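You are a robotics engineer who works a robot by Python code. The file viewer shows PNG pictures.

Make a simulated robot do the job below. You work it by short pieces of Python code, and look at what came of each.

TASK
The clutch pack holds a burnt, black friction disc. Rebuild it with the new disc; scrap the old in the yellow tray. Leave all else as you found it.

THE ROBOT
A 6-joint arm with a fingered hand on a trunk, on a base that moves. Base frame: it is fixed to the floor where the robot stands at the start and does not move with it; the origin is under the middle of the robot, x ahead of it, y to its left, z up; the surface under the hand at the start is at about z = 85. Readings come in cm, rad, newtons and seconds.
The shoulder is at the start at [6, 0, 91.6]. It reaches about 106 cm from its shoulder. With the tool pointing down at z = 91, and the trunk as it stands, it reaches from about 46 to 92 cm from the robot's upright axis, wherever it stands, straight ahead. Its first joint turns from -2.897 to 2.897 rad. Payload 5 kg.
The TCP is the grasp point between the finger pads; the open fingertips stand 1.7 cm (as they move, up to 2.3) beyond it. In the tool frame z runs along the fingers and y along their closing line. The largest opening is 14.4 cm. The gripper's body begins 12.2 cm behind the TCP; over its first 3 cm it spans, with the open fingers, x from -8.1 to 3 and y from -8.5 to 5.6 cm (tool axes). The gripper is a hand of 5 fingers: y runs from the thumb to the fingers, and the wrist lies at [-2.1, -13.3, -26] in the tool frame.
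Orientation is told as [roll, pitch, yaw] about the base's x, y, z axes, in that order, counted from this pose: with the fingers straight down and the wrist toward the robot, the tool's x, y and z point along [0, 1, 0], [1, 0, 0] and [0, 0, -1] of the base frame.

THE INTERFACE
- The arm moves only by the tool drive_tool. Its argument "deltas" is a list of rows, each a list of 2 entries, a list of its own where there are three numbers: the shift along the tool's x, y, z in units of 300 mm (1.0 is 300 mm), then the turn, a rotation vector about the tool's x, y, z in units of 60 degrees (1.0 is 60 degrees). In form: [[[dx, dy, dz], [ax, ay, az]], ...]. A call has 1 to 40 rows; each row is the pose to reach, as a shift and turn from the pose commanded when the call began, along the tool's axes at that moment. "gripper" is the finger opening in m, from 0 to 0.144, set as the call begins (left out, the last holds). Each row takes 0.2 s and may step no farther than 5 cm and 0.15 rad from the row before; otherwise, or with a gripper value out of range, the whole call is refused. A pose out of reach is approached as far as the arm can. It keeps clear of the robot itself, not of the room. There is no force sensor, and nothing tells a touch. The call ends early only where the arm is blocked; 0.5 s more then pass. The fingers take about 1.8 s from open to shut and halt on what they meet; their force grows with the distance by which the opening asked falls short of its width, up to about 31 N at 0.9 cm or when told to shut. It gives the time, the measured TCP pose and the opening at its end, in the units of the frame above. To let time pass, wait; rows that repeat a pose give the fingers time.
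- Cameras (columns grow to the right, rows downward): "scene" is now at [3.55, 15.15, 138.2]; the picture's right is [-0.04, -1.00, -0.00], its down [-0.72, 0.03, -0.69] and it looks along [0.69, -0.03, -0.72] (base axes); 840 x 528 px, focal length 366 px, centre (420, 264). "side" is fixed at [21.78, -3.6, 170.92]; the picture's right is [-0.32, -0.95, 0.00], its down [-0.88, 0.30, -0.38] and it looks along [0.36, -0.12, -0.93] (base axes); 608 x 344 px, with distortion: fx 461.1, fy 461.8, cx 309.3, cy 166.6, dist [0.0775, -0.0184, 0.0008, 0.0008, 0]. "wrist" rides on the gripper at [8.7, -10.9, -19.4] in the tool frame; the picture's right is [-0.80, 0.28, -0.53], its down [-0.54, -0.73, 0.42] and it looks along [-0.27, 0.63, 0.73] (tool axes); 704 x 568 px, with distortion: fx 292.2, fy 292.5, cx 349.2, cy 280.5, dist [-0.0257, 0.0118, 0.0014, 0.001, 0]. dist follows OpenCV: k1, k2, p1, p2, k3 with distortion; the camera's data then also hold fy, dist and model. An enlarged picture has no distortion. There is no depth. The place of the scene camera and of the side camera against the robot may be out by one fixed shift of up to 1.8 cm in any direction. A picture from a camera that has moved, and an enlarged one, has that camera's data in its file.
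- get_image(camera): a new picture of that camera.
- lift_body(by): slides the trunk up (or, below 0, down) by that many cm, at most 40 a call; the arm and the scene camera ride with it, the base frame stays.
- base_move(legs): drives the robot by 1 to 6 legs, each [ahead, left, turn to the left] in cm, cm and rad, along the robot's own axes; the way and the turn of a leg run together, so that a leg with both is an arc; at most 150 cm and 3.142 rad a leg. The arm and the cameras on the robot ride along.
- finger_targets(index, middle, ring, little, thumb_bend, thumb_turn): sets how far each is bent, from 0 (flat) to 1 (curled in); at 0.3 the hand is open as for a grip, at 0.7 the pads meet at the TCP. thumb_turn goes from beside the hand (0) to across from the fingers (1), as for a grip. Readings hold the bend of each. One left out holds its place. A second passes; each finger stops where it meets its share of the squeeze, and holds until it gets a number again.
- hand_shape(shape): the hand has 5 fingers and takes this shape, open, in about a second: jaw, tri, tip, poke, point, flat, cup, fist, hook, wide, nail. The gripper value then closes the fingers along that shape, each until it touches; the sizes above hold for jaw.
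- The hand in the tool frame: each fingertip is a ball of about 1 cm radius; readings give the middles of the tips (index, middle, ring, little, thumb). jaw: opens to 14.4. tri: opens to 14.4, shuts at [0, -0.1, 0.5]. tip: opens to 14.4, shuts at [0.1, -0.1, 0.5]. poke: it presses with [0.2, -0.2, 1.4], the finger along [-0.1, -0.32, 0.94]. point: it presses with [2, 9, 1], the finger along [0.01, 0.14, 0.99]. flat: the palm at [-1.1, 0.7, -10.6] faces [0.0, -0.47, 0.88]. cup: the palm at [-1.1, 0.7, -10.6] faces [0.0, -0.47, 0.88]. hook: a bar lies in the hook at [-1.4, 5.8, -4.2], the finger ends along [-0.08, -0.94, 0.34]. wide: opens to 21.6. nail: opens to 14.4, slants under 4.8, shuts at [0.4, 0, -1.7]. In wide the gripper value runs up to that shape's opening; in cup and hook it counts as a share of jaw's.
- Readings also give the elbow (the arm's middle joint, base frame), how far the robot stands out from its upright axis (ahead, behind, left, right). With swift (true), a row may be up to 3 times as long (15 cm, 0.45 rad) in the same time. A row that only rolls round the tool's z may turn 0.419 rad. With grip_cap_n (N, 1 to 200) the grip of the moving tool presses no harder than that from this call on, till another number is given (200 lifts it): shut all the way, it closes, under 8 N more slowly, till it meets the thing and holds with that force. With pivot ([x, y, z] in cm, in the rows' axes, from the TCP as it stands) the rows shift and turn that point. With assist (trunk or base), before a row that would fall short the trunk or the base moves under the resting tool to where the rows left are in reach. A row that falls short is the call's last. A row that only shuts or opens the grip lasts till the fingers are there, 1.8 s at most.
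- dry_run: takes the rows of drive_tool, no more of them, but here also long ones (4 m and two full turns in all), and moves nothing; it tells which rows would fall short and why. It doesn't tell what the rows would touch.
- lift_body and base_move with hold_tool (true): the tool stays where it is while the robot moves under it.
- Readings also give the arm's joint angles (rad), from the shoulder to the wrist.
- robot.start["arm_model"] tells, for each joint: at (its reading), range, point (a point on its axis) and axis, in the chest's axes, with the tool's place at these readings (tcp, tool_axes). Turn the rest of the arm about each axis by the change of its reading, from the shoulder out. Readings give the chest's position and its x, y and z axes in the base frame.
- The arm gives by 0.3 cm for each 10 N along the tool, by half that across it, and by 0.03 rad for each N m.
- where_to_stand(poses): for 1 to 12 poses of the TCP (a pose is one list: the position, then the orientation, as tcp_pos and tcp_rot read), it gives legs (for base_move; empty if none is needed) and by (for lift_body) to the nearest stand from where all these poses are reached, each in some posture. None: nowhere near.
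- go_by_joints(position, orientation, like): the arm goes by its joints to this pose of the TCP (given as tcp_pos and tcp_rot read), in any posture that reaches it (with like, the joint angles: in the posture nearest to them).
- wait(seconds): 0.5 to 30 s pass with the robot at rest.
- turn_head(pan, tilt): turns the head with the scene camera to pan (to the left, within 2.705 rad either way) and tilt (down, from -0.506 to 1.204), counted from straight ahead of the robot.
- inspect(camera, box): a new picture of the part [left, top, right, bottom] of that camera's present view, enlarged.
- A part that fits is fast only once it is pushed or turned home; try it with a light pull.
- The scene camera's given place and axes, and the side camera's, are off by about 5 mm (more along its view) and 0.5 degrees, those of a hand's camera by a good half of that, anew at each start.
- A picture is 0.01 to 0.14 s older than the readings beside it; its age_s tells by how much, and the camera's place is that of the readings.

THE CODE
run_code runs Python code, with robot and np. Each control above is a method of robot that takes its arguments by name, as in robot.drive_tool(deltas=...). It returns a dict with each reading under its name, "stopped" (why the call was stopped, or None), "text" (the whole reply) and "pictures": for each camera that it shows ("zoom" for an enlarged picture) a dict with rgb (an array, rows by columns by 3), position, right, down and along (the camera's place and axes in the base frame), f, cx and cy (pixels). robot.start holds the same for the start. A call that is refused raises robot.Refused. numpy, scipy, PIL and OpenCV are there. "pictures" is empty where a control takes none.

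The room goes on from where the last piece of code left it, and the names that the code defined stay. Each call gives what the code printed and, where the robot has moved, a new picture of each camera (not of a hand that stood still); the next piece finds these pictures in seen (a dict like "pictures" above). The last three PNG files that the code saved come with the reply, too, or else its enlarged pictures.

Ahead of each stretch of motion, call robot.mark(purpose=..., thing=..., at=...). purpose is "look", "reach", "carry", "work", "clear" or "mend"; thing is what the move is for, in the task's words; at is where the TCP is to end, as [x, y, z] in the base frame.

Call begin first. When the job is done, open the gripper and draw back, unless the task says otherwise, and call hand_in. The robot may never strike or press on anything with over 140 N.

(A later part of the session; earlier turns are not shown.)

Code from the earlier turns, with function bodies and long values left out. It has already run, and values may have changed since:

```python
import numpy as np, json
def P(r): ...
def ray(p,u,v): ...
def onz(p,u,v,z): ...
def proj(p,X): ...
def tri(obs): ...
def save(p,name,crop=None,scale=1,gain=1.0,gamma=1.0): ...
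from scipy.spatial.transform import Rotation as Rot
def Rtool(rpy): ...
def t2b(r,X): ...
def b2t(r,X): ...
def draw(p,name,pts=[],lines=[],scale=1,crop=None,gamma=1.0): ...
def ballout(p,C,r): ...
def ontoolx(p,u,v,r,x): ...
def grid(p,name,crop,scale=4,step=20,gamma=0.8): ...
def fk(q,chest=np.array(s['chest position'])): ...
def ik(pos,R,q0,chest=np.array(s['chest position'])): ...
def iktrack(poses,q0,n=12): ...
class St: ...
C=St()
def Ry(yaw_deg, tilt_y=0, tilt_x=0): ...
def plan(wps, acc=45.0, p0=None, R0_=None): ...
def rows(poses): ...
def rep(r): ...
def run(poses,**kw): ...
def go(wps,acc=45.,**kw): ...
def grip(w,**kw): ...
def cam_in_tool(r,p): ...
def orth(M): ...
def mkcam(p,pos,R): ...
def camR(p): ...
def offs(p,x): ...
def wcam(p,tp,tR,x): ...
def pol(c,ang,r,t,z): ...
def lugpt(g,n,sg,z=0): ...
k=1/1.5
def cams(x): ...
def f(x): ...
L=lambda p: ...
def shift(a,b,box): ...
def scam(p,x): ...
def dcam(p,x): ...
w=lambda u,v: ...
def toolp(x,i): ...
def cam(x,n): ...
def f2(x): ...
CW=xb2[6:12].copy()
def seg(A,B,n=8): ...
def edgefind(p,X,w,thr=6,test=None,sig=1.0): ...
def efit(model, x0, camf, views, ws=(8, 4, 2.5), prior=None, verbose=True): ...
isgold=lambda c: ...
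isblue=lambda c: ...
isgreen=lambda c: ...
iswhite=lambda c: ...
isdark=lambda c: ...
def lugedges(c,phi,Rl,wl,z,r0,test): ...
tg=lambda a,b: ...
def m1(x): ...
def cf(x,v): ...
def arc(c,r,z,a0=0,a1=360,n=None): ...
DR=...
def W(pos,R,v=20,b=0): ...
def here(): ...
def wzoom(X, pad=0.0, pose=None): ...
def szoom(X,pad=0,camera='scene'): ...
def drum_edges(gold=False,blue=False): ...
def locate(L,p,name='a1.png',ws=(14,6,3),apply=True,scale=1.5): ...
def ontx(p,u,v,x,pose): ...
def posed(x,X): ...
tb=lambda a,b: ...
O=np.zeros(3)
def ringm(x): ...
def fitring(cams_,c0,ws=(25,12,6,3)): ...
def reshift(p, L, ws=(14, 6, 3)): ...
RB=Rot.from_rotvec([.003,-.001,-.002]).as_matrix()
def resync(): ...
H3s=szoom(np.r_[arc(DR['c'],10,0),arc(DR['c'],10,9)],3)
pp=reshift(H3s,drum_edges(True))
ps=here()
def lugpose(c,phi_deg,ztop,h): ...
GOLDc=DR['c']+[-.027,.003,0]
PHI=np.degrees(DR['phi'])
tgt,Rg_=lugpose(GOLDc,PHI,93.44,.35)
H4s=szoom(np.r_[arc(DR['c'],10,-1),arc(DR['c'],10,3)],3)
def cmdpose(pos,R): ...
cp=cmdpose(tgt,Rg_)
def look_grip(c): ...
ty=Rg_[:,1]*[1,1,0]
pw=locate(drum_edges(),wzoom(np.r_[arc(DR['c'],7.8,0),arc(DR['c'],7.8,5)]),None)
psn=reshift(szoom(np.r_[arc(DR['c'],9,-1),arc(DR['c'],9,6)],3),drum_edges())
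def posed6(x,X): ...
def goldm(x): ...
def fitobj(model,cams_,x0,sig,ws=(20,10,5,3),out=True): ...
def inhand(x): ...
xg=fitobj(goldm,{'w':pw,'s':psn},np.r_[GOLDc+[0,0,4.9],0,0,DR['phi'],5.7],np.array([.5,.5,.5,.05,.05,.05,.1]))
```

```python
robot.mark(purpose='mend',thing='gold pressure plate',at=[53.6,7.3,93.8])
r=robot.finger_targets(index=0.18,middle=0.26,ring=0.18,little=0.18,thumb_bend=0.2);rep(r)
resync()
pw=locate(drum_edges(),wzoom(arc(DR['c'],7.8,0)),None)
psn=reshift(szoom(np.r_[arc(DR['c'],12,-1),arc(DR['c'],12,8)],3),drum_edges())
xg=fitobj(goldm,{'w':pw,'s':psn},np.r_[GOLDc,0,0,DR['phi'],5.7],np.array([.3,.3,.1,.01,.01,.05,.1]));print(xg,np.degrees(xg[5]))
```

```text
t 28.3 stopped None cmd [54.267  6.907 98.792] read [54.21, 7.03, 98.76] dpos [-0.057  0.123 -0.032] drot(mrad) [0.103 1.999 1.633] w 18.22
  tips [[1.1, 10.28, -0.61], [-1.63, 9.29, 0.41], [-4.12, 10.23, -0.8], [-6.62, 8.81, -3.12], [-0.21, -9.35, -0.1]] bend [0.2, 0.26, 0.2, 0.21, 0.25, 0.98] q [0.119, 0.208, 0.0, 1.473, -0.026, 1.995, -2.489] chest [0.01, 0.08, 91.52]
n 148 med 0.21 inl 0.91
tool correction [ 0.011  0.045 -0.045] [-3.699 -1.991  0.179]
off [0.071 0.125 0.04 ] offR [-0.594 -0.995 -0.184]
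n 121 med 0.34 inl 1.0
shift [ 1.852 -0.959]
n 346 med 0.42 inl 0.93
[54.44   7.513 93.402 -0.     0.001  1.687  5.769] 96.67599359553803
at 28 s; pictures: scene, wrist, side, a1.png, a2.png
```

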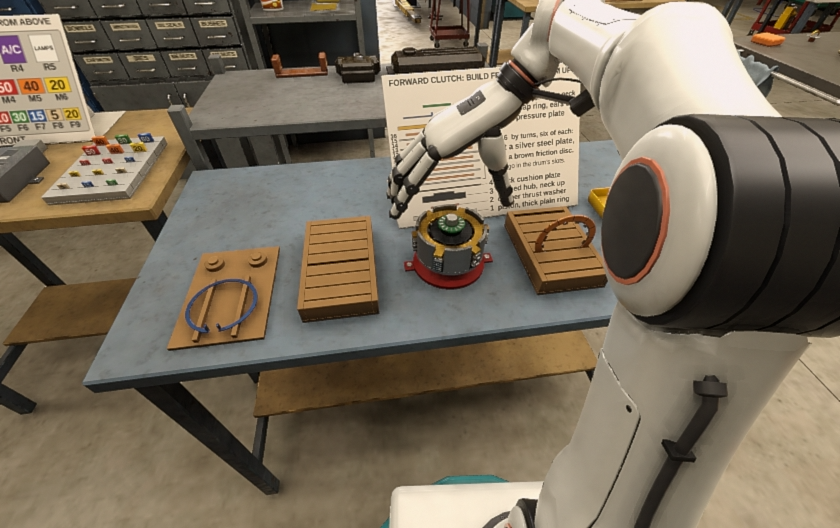

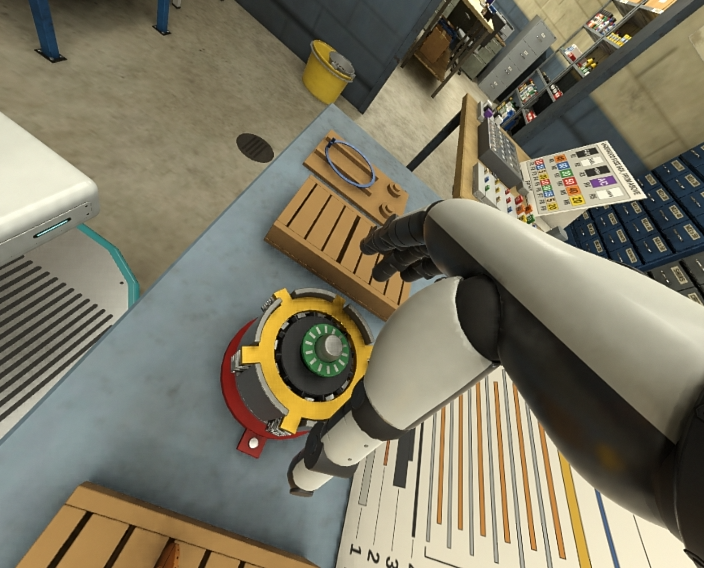

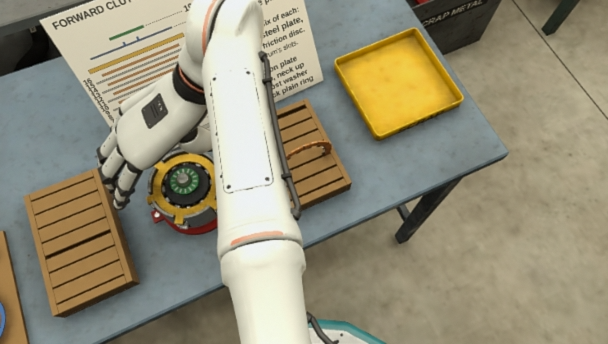

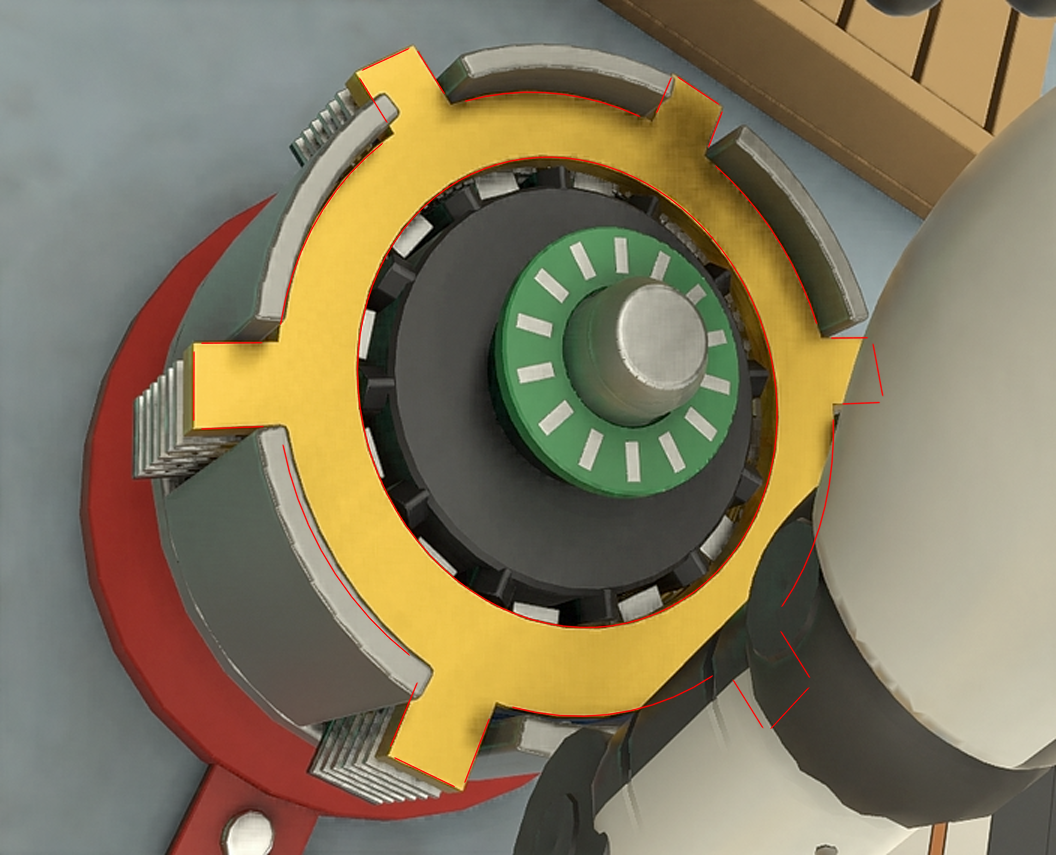

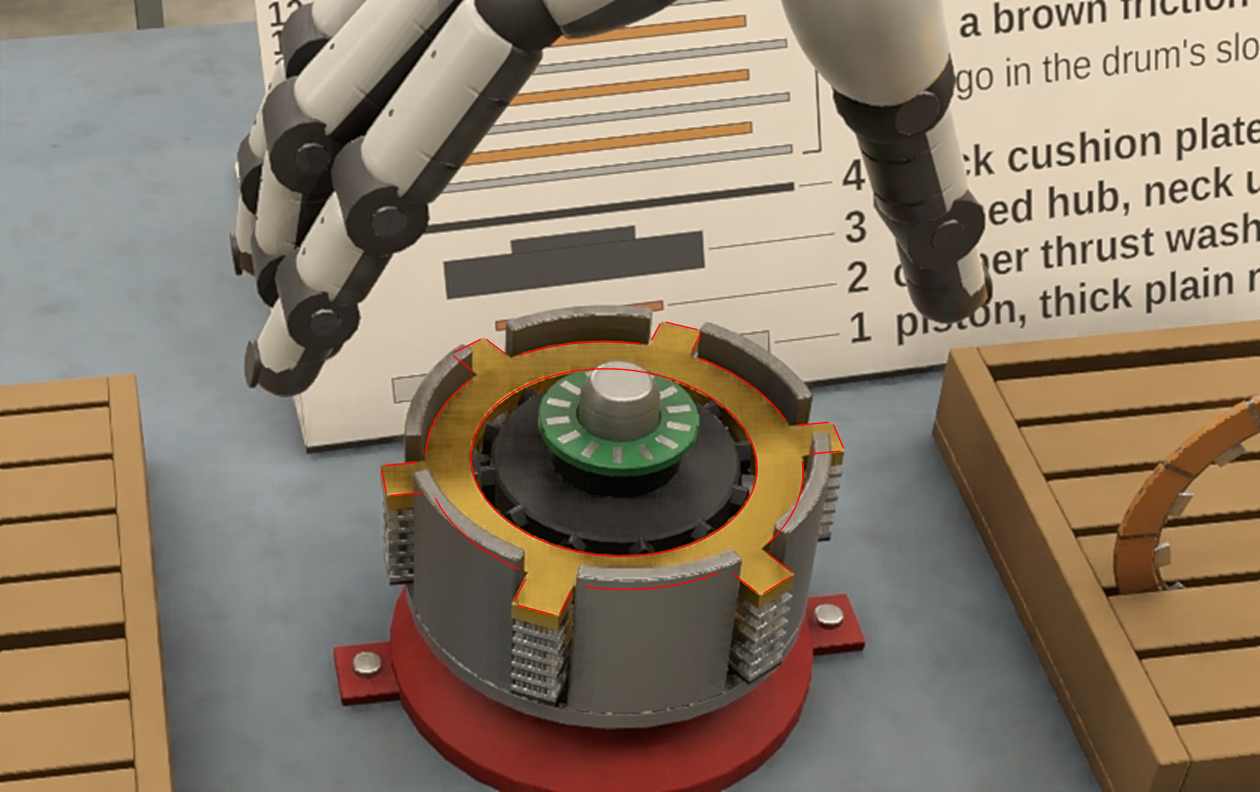

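```python
def lugpose(c,phi_deg,ztop,h,tx=-.9):
    Rf=Ry(phi_deg+5.55)
    return np.array([c[0],c[1],ztop+h])-Rf@np.array([-.83,0.0,0]),Ry(phi_deg+5.55,0,tx)
C.off=np.array([-.03,.13,.03]);resync()
tgt,Rg_=lugpose([54.44,7.5],PHI,93.42,.25)
r=go([W(tgt+[0,0,2],Rg_,12,1),W(tgt,Rg_,8)],acc=30,grip_cap_n=10)
resync();H4w=locate(drum_edges(),wzoom(arc(DR['c'],9.2,0)),None);print('true',here()[0],'want',tgt)
r=robot.finger_targets(middle=0.38,thumb_bend=0.38);rep(r)
H5w,H5s=look_grip(DR['c'])
```

```text
t 29.8 stopped None cmd [53.659  7.194 93.64 ] read [53.59, 7.36, 93.64] dpos [-0.069  0.166  0.   ] drot(mrad) [ 1.016  2.588 -3.204] w 18.45
  tips [[1.15, 10.49, -0.67], [-1.63, 9.29, 0.41], [-4.04, 10.71, -0.89], [-6.64, 9.11, -3.4], [-0.21, -9.26, -0.09]] bend [0.18, 0.26, 0.18, 0.19, 0.23, 0.98] q [0.108, 0.23, 0.0, 1.573, 0.003, 1.918, -2.58] chest [0.01, 0.08, 91.52]
n 82 med 0.36 inl 0.87
tool correction [ 0.03  -0.034 -0.059] [-5.627 -1.396  0.162]
off [-0.     0.096 -0.029] offR [-1.604  0.181 -5.039]
true [53.659  7.291 93.611] want [53.629  7.324 93.67 ]
t 31.1 stopped None cmd [53.659  7.194 93.64 ] read [53.48, 7.49, 93.74] dpos [-0.179  0.296  0.1  ] drot(mrad) [ 2.971  3.008 -3.201] w 17.67
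  tips [[1.09, 10.32, -0.61], [-1.58, 7.34, 0.65], [-4.04, 10.71, -0.89], [-6.72, 9.24, -3.47], [-0.14, -8.74, 0.02]] bend [0.19, 0.34, 0.18, 0.18, 0.14, 0.98] q [0.106, 0.23, 0.0, 1.573, 0.005, 1.918, -2.581] chest [0.01, 0.11, 91.51]
at 31 s; pictures: scene, wrist, side, a1.png, a2.png
```

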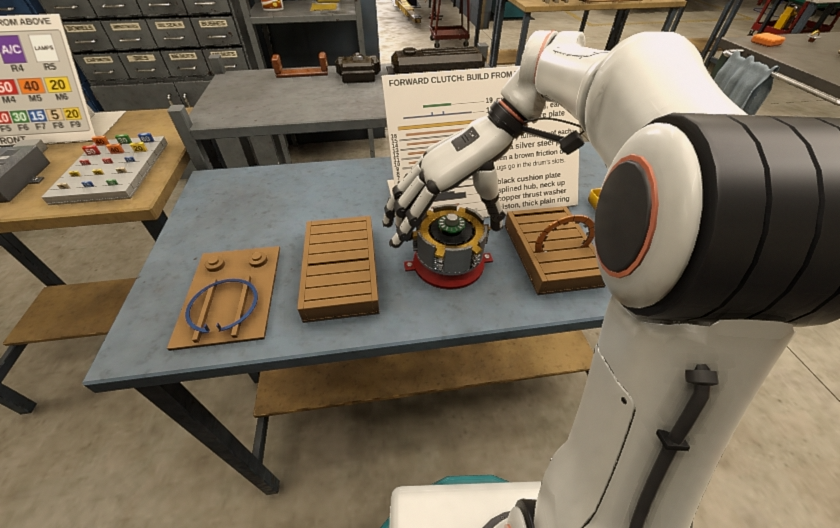

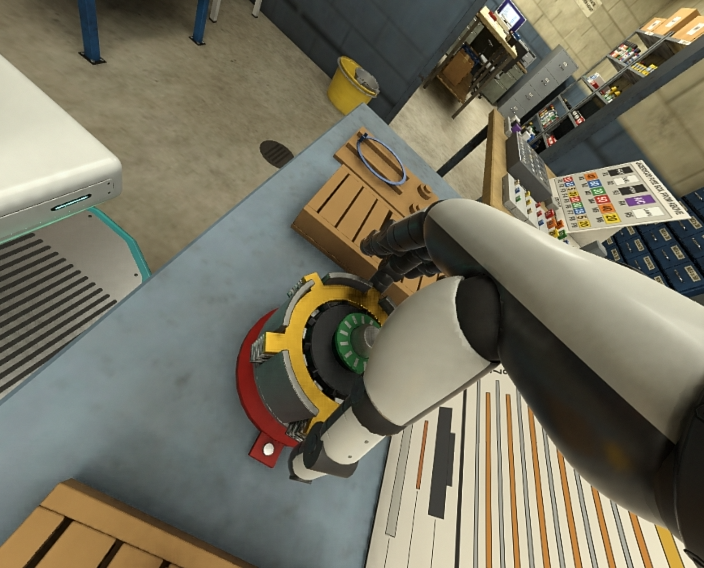

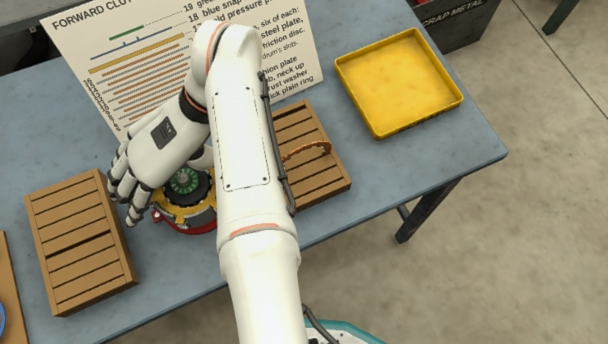

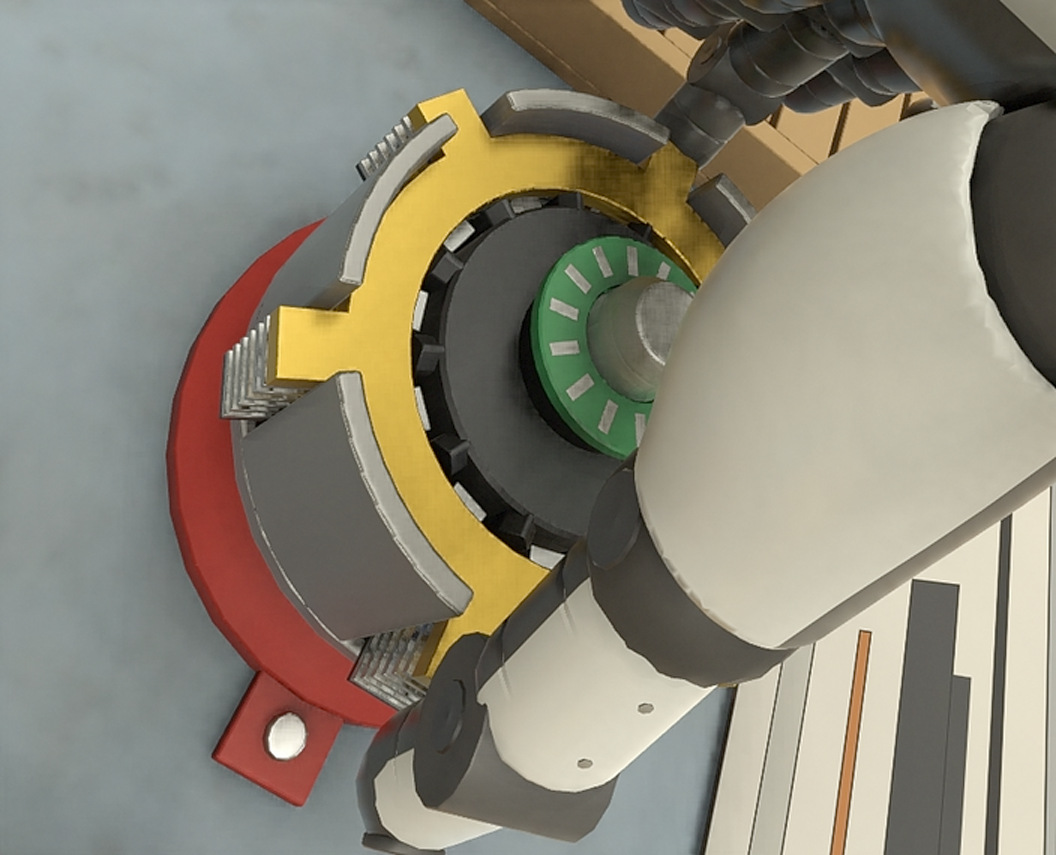

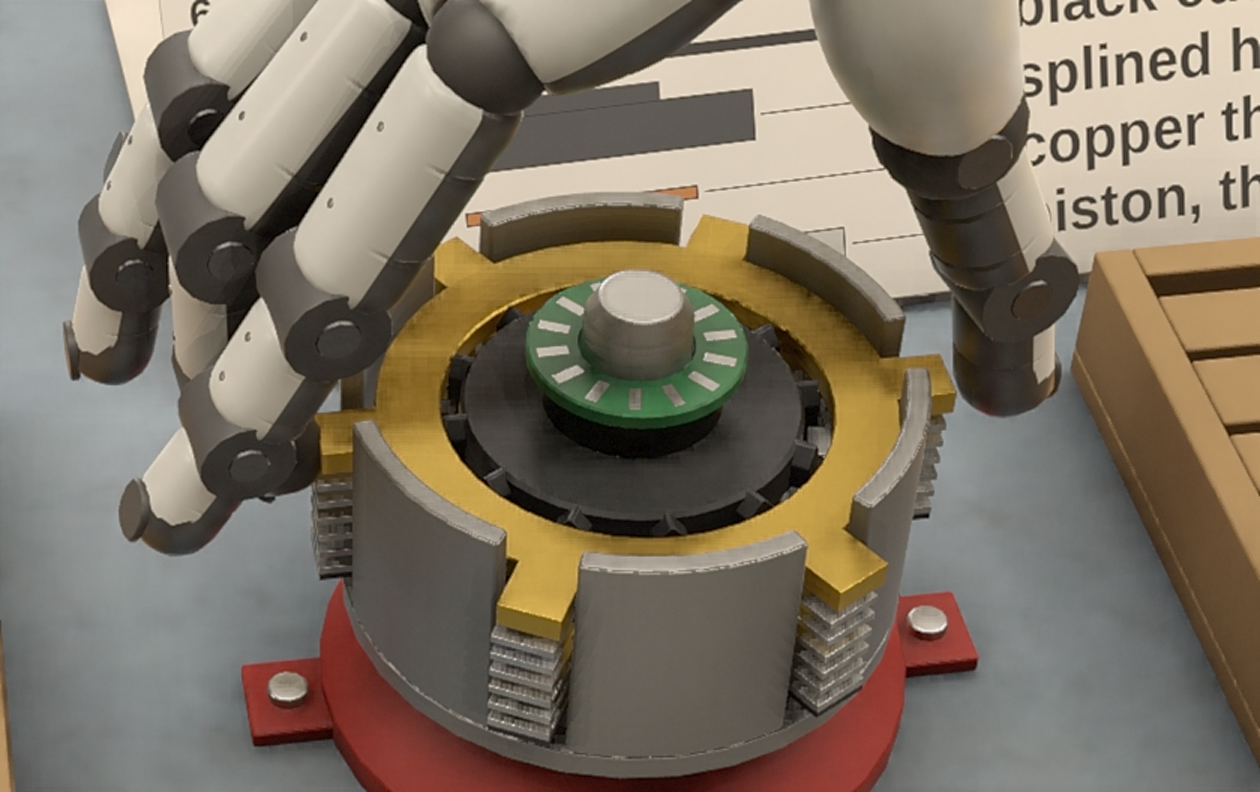

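```python
resync()
pw=locate(drum_edges(),wzoom(arc(DR['c'],9.6,0)),None)
psn=reshift(szoom(np.r_[arc(DR['c'],11,-1),arc(DR['c'],11,3)],3),drum_edges())
xg=fitobj(goldm,{'w':pw,'s':psn},np.r_[GOLDc,0,0,DR['phi'],5.77],np.array([.3,.3,.1,.01,.01,.05,.02]),out=False);IH=inhand(xg)
def drawtips(p,name,L=[],idx=((1,.95),(4,1.1))):
    tp,tR=here();tips=tp+np.array(C.last['fingertips'])@tR.T
    draw(p,name,lines=[(ballout(p,tips[i],r_),(0,255,0)) for i,r_ in idx]+[(X,(255,0,0)) for _,X,_ in L],scale=1.5,gamma=.65)
drawtips(pw,'a1.png',goldm(xg));drawtips(psn,'a2.png',goldm(xg))
```

```text
n 63 med 0.34 inl 0.86
tool correction [-0.03   0.156  0.021] [-3.606 -2.06  -0.025]
off [-0.03   0.252 -0.009] offR [ 2.375 -0.059 -5.218]
n 64 med 0.24 inl 1.0
shift [ 4.258 -1.36 ]
n 224 med 0.31 inl 0.95
obj [54.449  7.369 93.397] tilt [-0.022  0.106] yaw 96.68976921719849 in tool [-0.786 -0.249  0.232]
at 31 s; pictures: a1.png, a2.png
```

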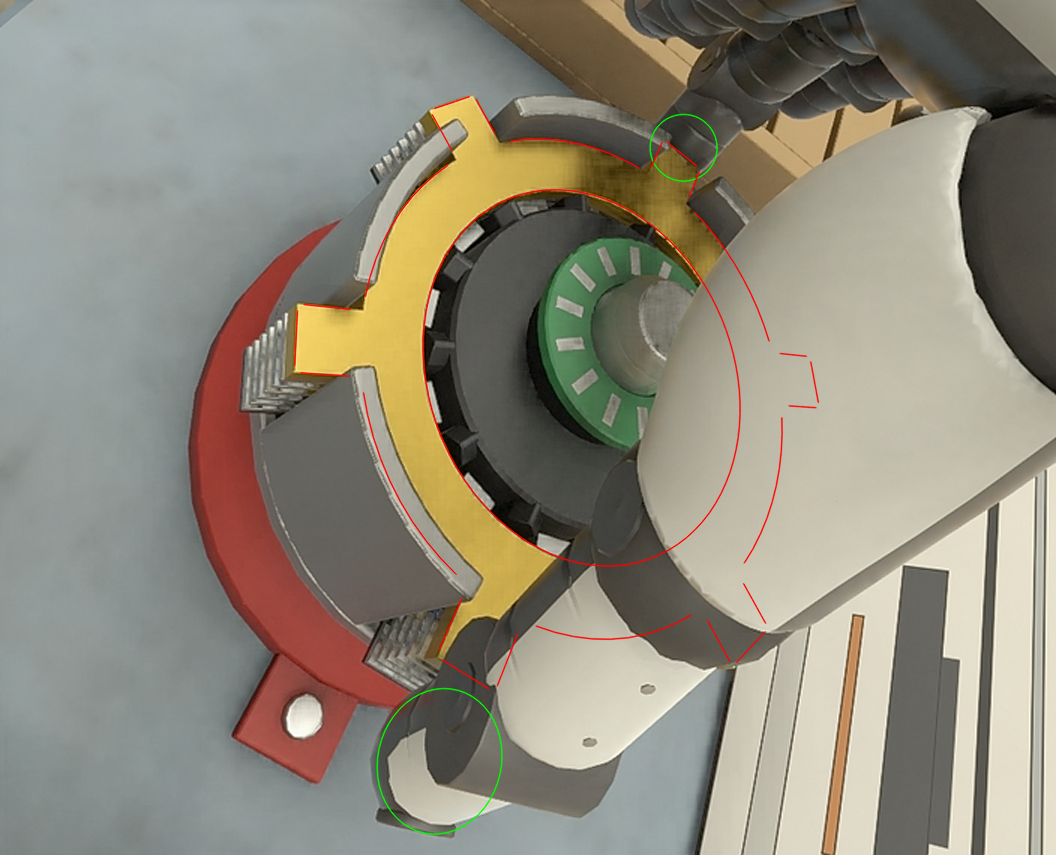

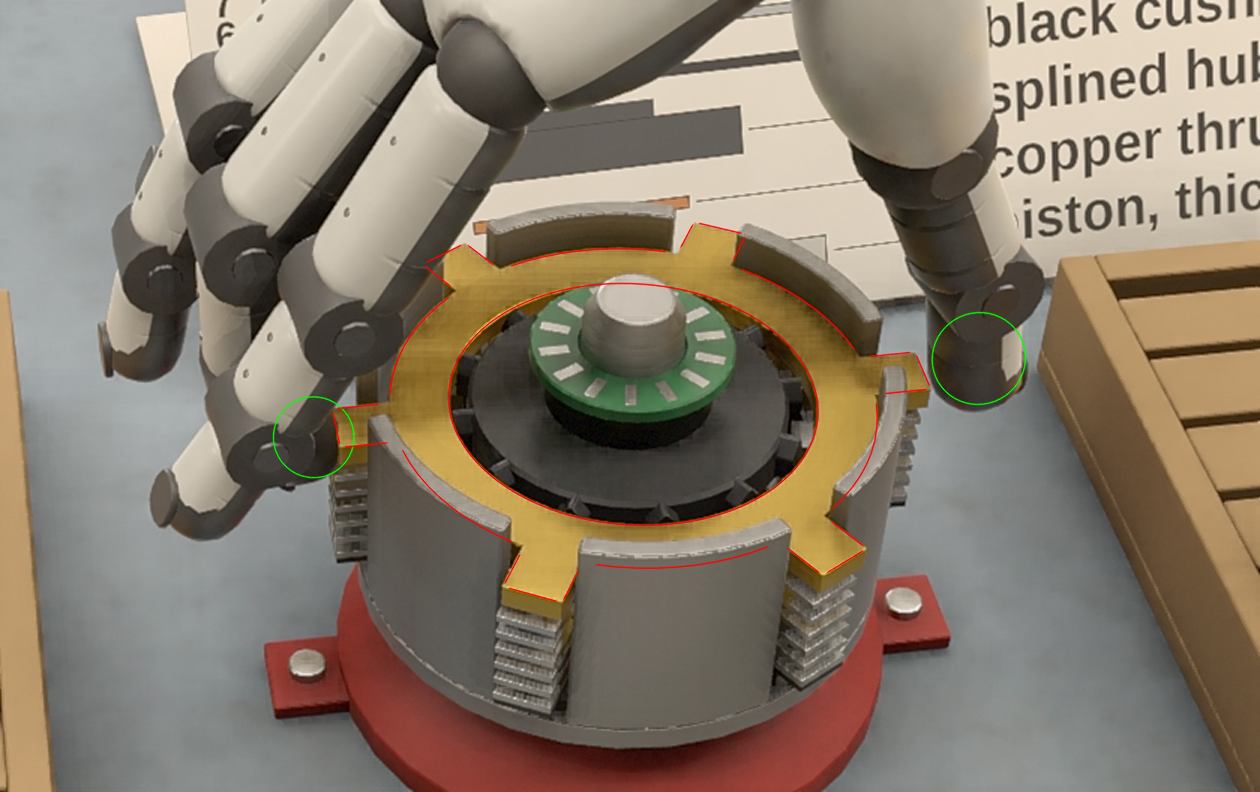

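```python
r=robot.wait(seconds=0.5);rep(r)
resync()
pw=locate(drum_edges(),wzoom(arc(DR['c'],9.6,0)),None)
psn=reshift(szoom(np.r_[arc(DR['c'],11,-1),arc(DR['c'],11,3)],3),drum_edges())
xg=fitobj(goldm,{'w':pw,'s':psn},np.r_[GOLDc,0,0,DR['phi'],5.77],np.array([.3,.3,.1,.01,.01,.05,.02]),out=False);IH=inhand(xg)
drawtips(pw,'a1.png',goldm(xg));drawtips(psn,'a2.png',goldm(xg))
```

```text
t 31.6 stopped None cmd [53.659  7.194 93.64 ] read [53.48, 7.49, 93.77] dpos [-0.179  0.296  0.13 ] drot(mrad) [ 2.971  3.008 -3.201] w 17.86
  tips [[1.17, 10.53, -0.68], [-1.63, 7.49, 0.74], [-4.04, 10.71, -0.89], [-6.72, 9.24, -3.47], [-0.07, -8.79, 0.11]] bend [0.19, 0.34, 0.18, 0.18, 0.25, 0.98] q [0.106, 0.23, 0.0, 1.573, 0.005, 1.92, -2.581] chest [-0.0, 0.1, 91.52]
n 64 med 0.33 inl 0.86
tool correction [ 0.021 -0.05   0.105] [ -0.458 -23.683   0.001]
off [-0.009  0.202  0.096] offR [  5.579 -21.674  -5.124]
n 55 med 0.32 inl 1.0
shift [ 3.633 -1.338]
n 217 med 0.39 inl 0.96
obj [54.481  7.353 93.363] tilt [0.024 0.026] yaw 96.72300023878653 in tool [-0.796 -0.22   0.389]
at 32 s; pictures: scene, wrist, side, a1.png, a2.png
```

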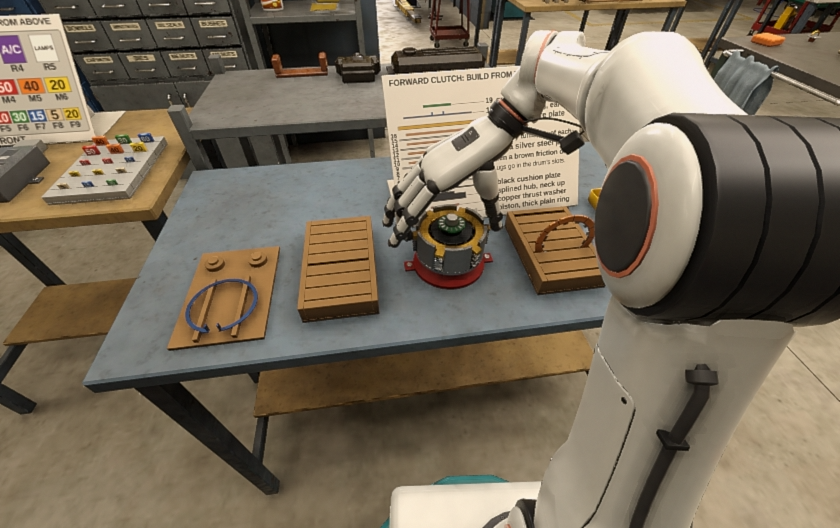

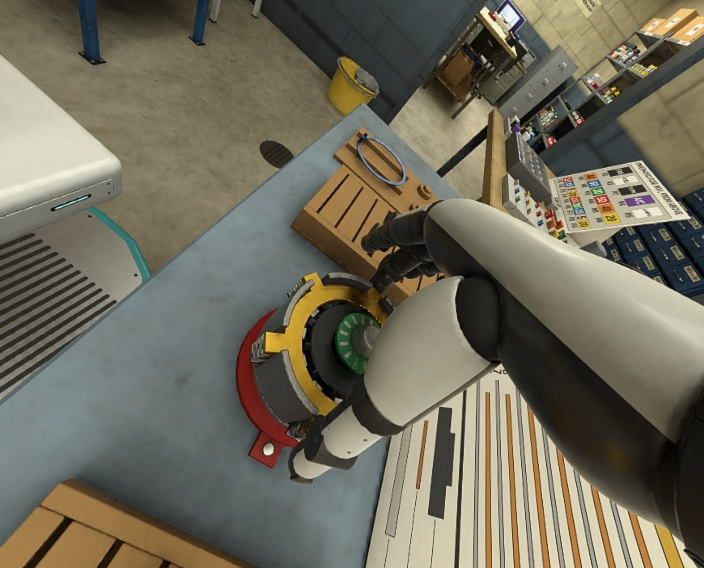

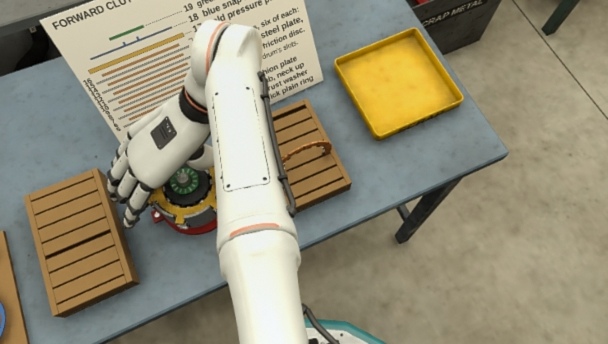

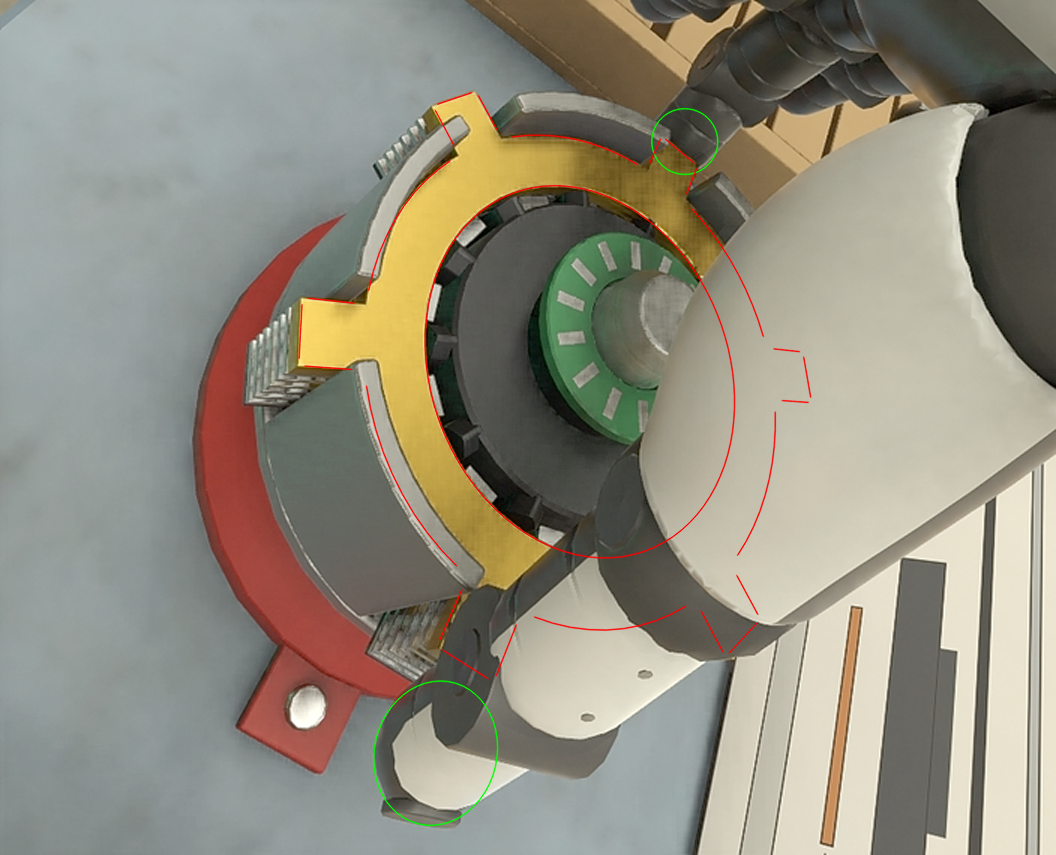

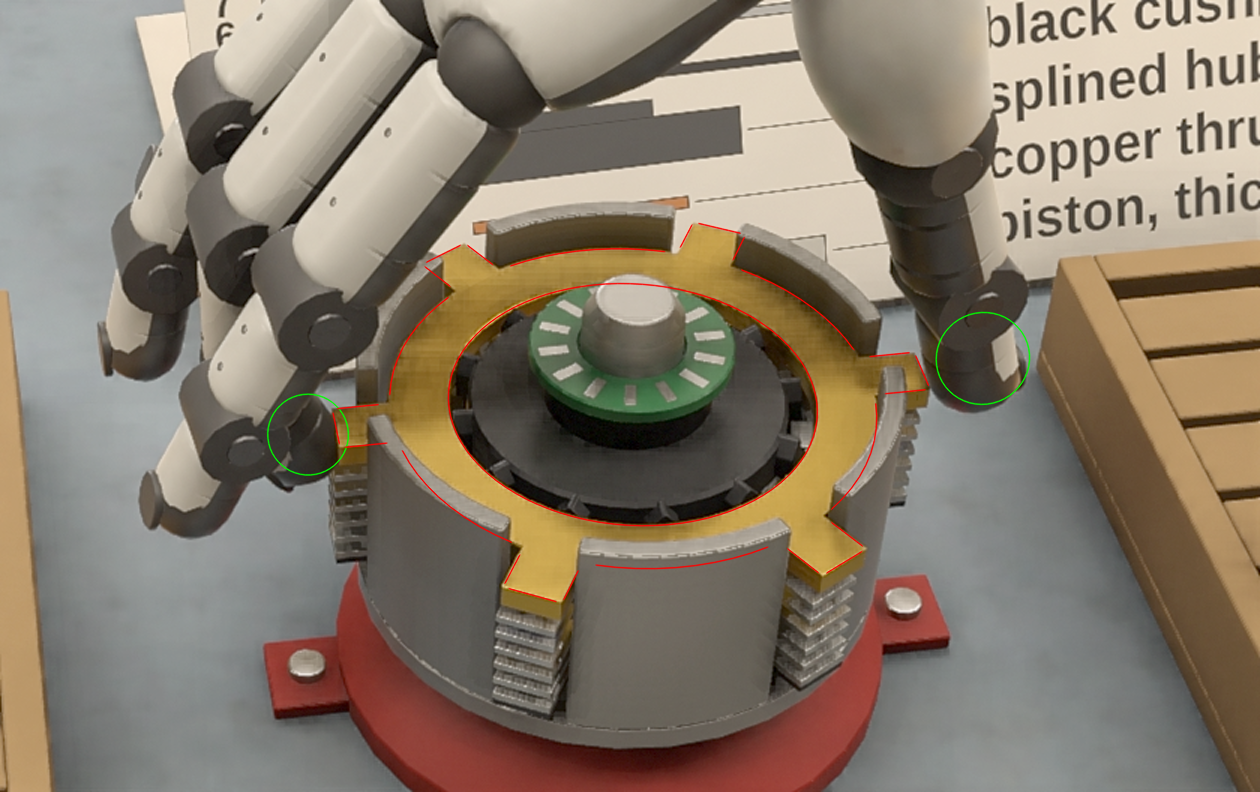

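```python
r=robot.finger_targets(thumb_bend=0.42);rep(r);print(r['text'])
def locate(L,p,name='a1.png',ws=(14,6,3),apply=True,scale=1.5):
    resync()
    tp,tR=here();cf_=lambda x,v:wcam(p,tp+x[:3],Rot.from_rotvec(x[3:]).as_matrix()@tR,CW)
    x=efit(lambda x:L,np.zeros(6),cf_,['w'],ws=ws,prior=lambda x:np.r_[x[:3]/.3,np.repeat(x[3:],12)/.008])
    pc=cf_(x,0)
    if name: draw(pc,name,lines=[(X,(255,0,0)) for _,X,_ in L],scale=scale,gamma=.8)
    if apply: C.off=C.off+x[:3];C.offR=Rot.from_rotvec(x[3:]).as_matrix()@C.offR
    print('tool corr',x[:3],x[3:]*1000,'off',C.off,'offR',Rot.from_matrix(C.offR).as_rotvec()*1000)
    return pc
def gold_state(z=0,top=3):
    pw=locate(drum_edges(),wzoom(np.r_[arc(DR['c'],9.6,z),arc(DR['c'],7,.9)]),None)
    psn=reshift(szoom(np.r_[arc(DR['c'],11,-1),arc(DR['c'],11,z+top)],3),drum_edges())
    xg=fitobj(goldm,{'w':pw,'s':psn},np.r_[GOLDc+[0,0,z],0,0,DR['phi'],5.77],np.array([.3,.3,.3,.05,.05,.05,.02]),out=False);IH=inhand(xg)
    drawtips(pw,'a1.png',goldm(xg));drawtips(psn,'a2.png',goldm(xg));return xg,IH
C.off=np.array([-.03,.2,0])
xg,IH=gold_state()
```

```text
t 32.9 stopped None cmd [53.659  7.194 93.64 ] read [53.48, 7.48, 93.77] dpos [-0.179  0.286  0.13 ] drot(mrad) [ 3.181  2.03  -3.216] w 17.87
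  tips [[1.1, 10.3, -0.45], [-1.63, 7.49, 0.74], [-4.04, 10.71, -0.89], [-6.72, 9.24, -3.47], [-0.12, -9.02, 0.03]] bend [0.19, 0.34, 0.18, 0.18, 0.12, 0.98] q [0.106, 0.23, 0.0, 1.573, 0.005, 1.92, -2.581] chest [-0.0, 0.1, 91.52]
t: 32.9
tcp_pos: [53.48, 7.48, 93.77]
tcp_rot: [0.001, -0.016, 1.781]
width: 17.87
shape: fingers
bend: [0.19, 0.34, 0.18, 0.18, 0.12, 0.98]
fingertips: [[1.1, 10.3, -0.45], [-1.63, 7.49, 0.74], [-4.04, 10.71, -0.89], [-6.72, 9.24, -3.47], [-0.12, -9.02, 0.03]]
joint angles: [0.106, 0.23, 0.0, 1.573, 0.005, 1.92, -2.581]
elbow: [17.83, -1.3, 125.19]
trunk travel left (down, up): [-32.5, 26.5]
robot x, y, heading: [-0.13, -0.08, -0.001]
stands out: [65.4, 31.9, 31.9, 31.9]
chest position: [-0.0, 0.1, 91.52]
chest axes: [[1.0, 0.0, -0.0009], [0.0, 1.0, -0.0006], [0.0009, 0.0006, 1.0]]
head pan, tilt: [-0.038, 0.806]
n 95 med 0.07 inl 0.91
tool corr [0.005 0.03  0.028] [-0.556 -0.486  0.01 ] off [-0.025  0.23   0.028] offR [ 5.63   0.545 -5.199]
n 65 med 0.33 inl 1.0
shift [ 3.559 -1.257]
n 225 med 0.31 inl 0.96
obj [54.45   7.363 93.396] tilt [0.015 0.112] yaw 96.68364028714522 in tool [-0.786 -0.233  0.268]
at 33 s; pictures: scene, wrist, side, a1.png, a2.png
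```

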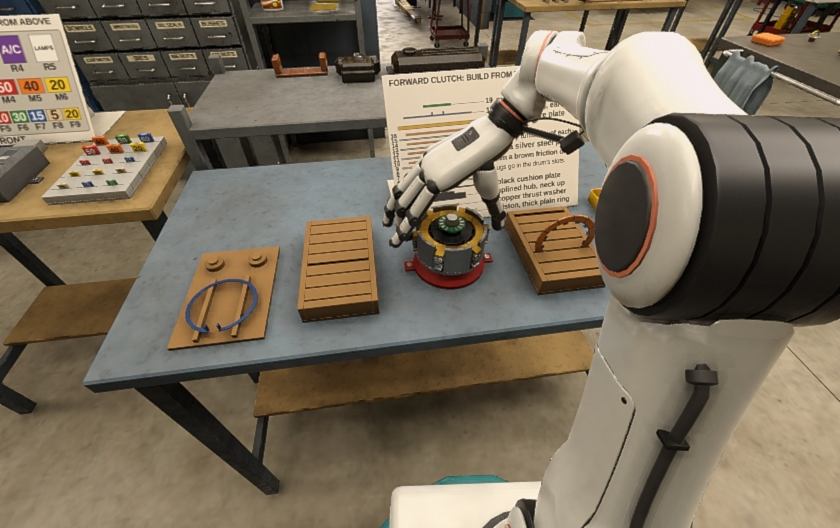

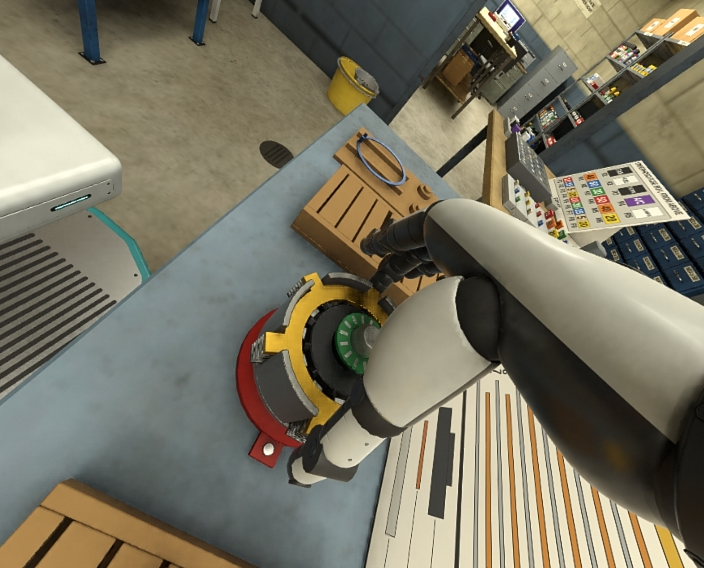

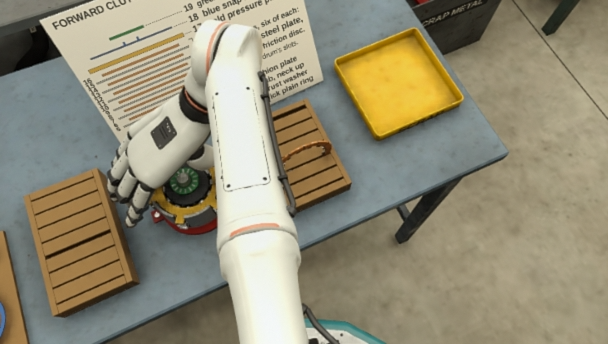

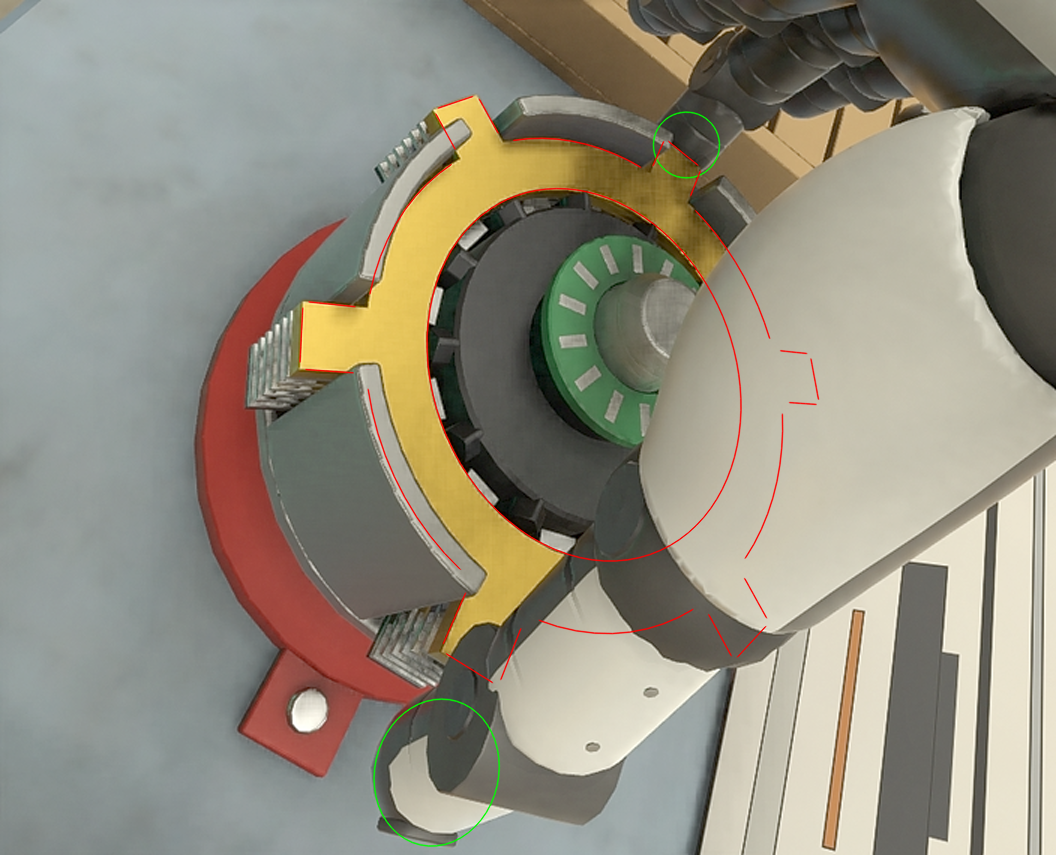

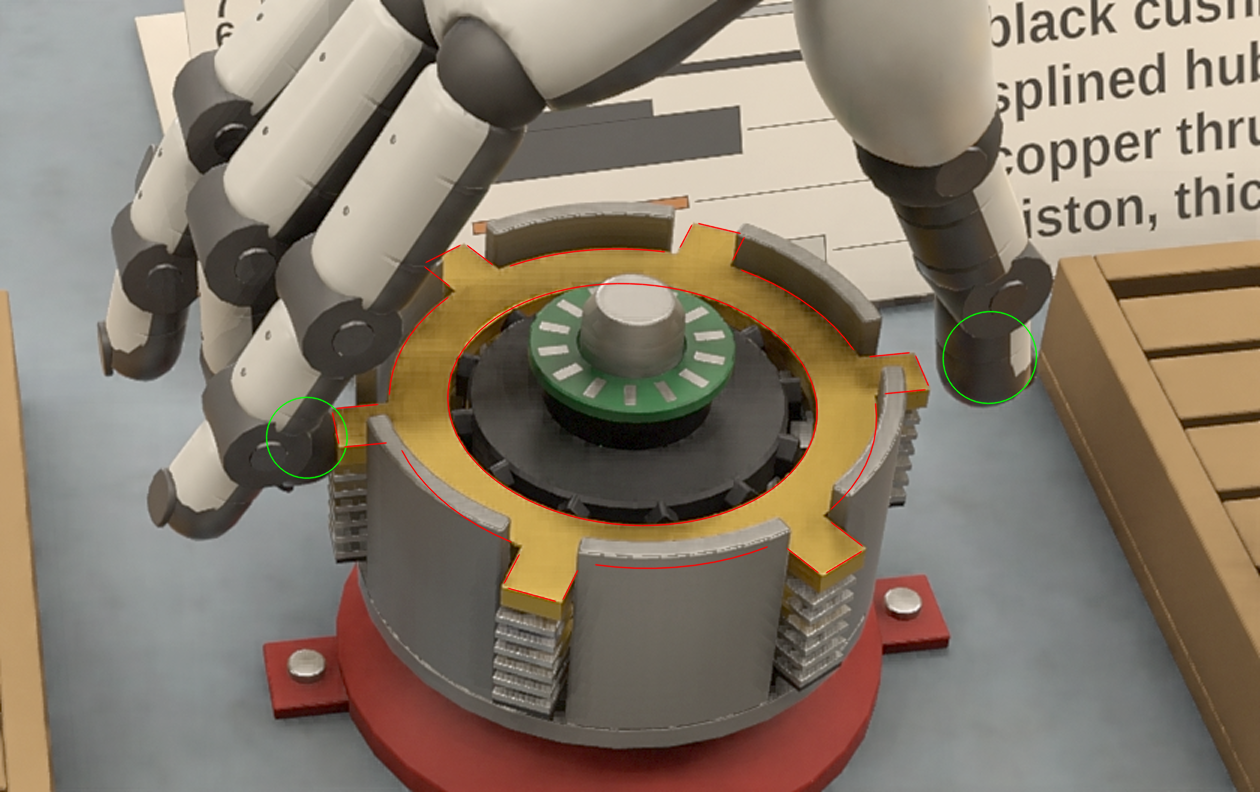

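```python
r=run([(C.p,C.R)],grip_cap_n=200)
r=robot.finger_targets(thumb_bend=0.35);rep(r)
xg,IH=gold_state()
```

```text
t 33.6 stopped None cmd [53.659  7.194 93.64 ] read [53.48, 7.46, 93.76] dpos [-0.179  0.266  0.12 ] drot(mrad) [ 5.904  3.639 -3.198] w 17.77
  tips [[1.15, 10.59, -0.69], [-1.63, 7.49, 0.74], [-4.04, 10.71, -0.89], [-6.72, 9.24, -3.47], [-0.04, -8.61, -0.02]] bend [0.17, 0.34, 0.18, 0.18, 0.11, 0.98] q [0.108, 0.23, 0.0, 1.573, 0.005, 1.922, -2.583] chest [-0.0, 0.1, 91.52]
t 34.7 stopped None cmd [53.659  7.194 93.64 ] read [53.49, 7.44, 93.77] dpos [-0.169  0.246  0.13 ] drot(mrad) [ 2.971  3.008 -3.201] w 17.79
  tips [[1.32, 10.61, -0.77], [-1.63, 7.49, 0.74], [-4.04, 10.71, -0.89], [-6.72, 9.24, -3.47], [-0.09, -8.6, 0.09]] bend [0.18, 0.34, 0.18, 0.18, 0.15, 0.98] q [0.108, 0.23, 0.0, 1.573, 0.005, 1.92, -2.581] chest [-0.0, 0.1, 91.52]
n 95 med 0.11 inl 0.94
tool corr [ 0.016 -0.047  0.001] [-0.849 -0.579 -0.008] off [-0.009  0.183  0.029] offR [ 5.128  1.428 -5.202]
n 63 med 0.32 inl 1.0
shift [ 3.626 -1.267]
n 214 med 0.28 inl 0.96
obj [54.453  7.362 93.389] tilt [0.04  0.116] yaw 96.66094965981843 in tool [-0.783 -0.187  0.277]
at 35 s; pictures: scene, wrist, side, a1.png, a2.png
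```

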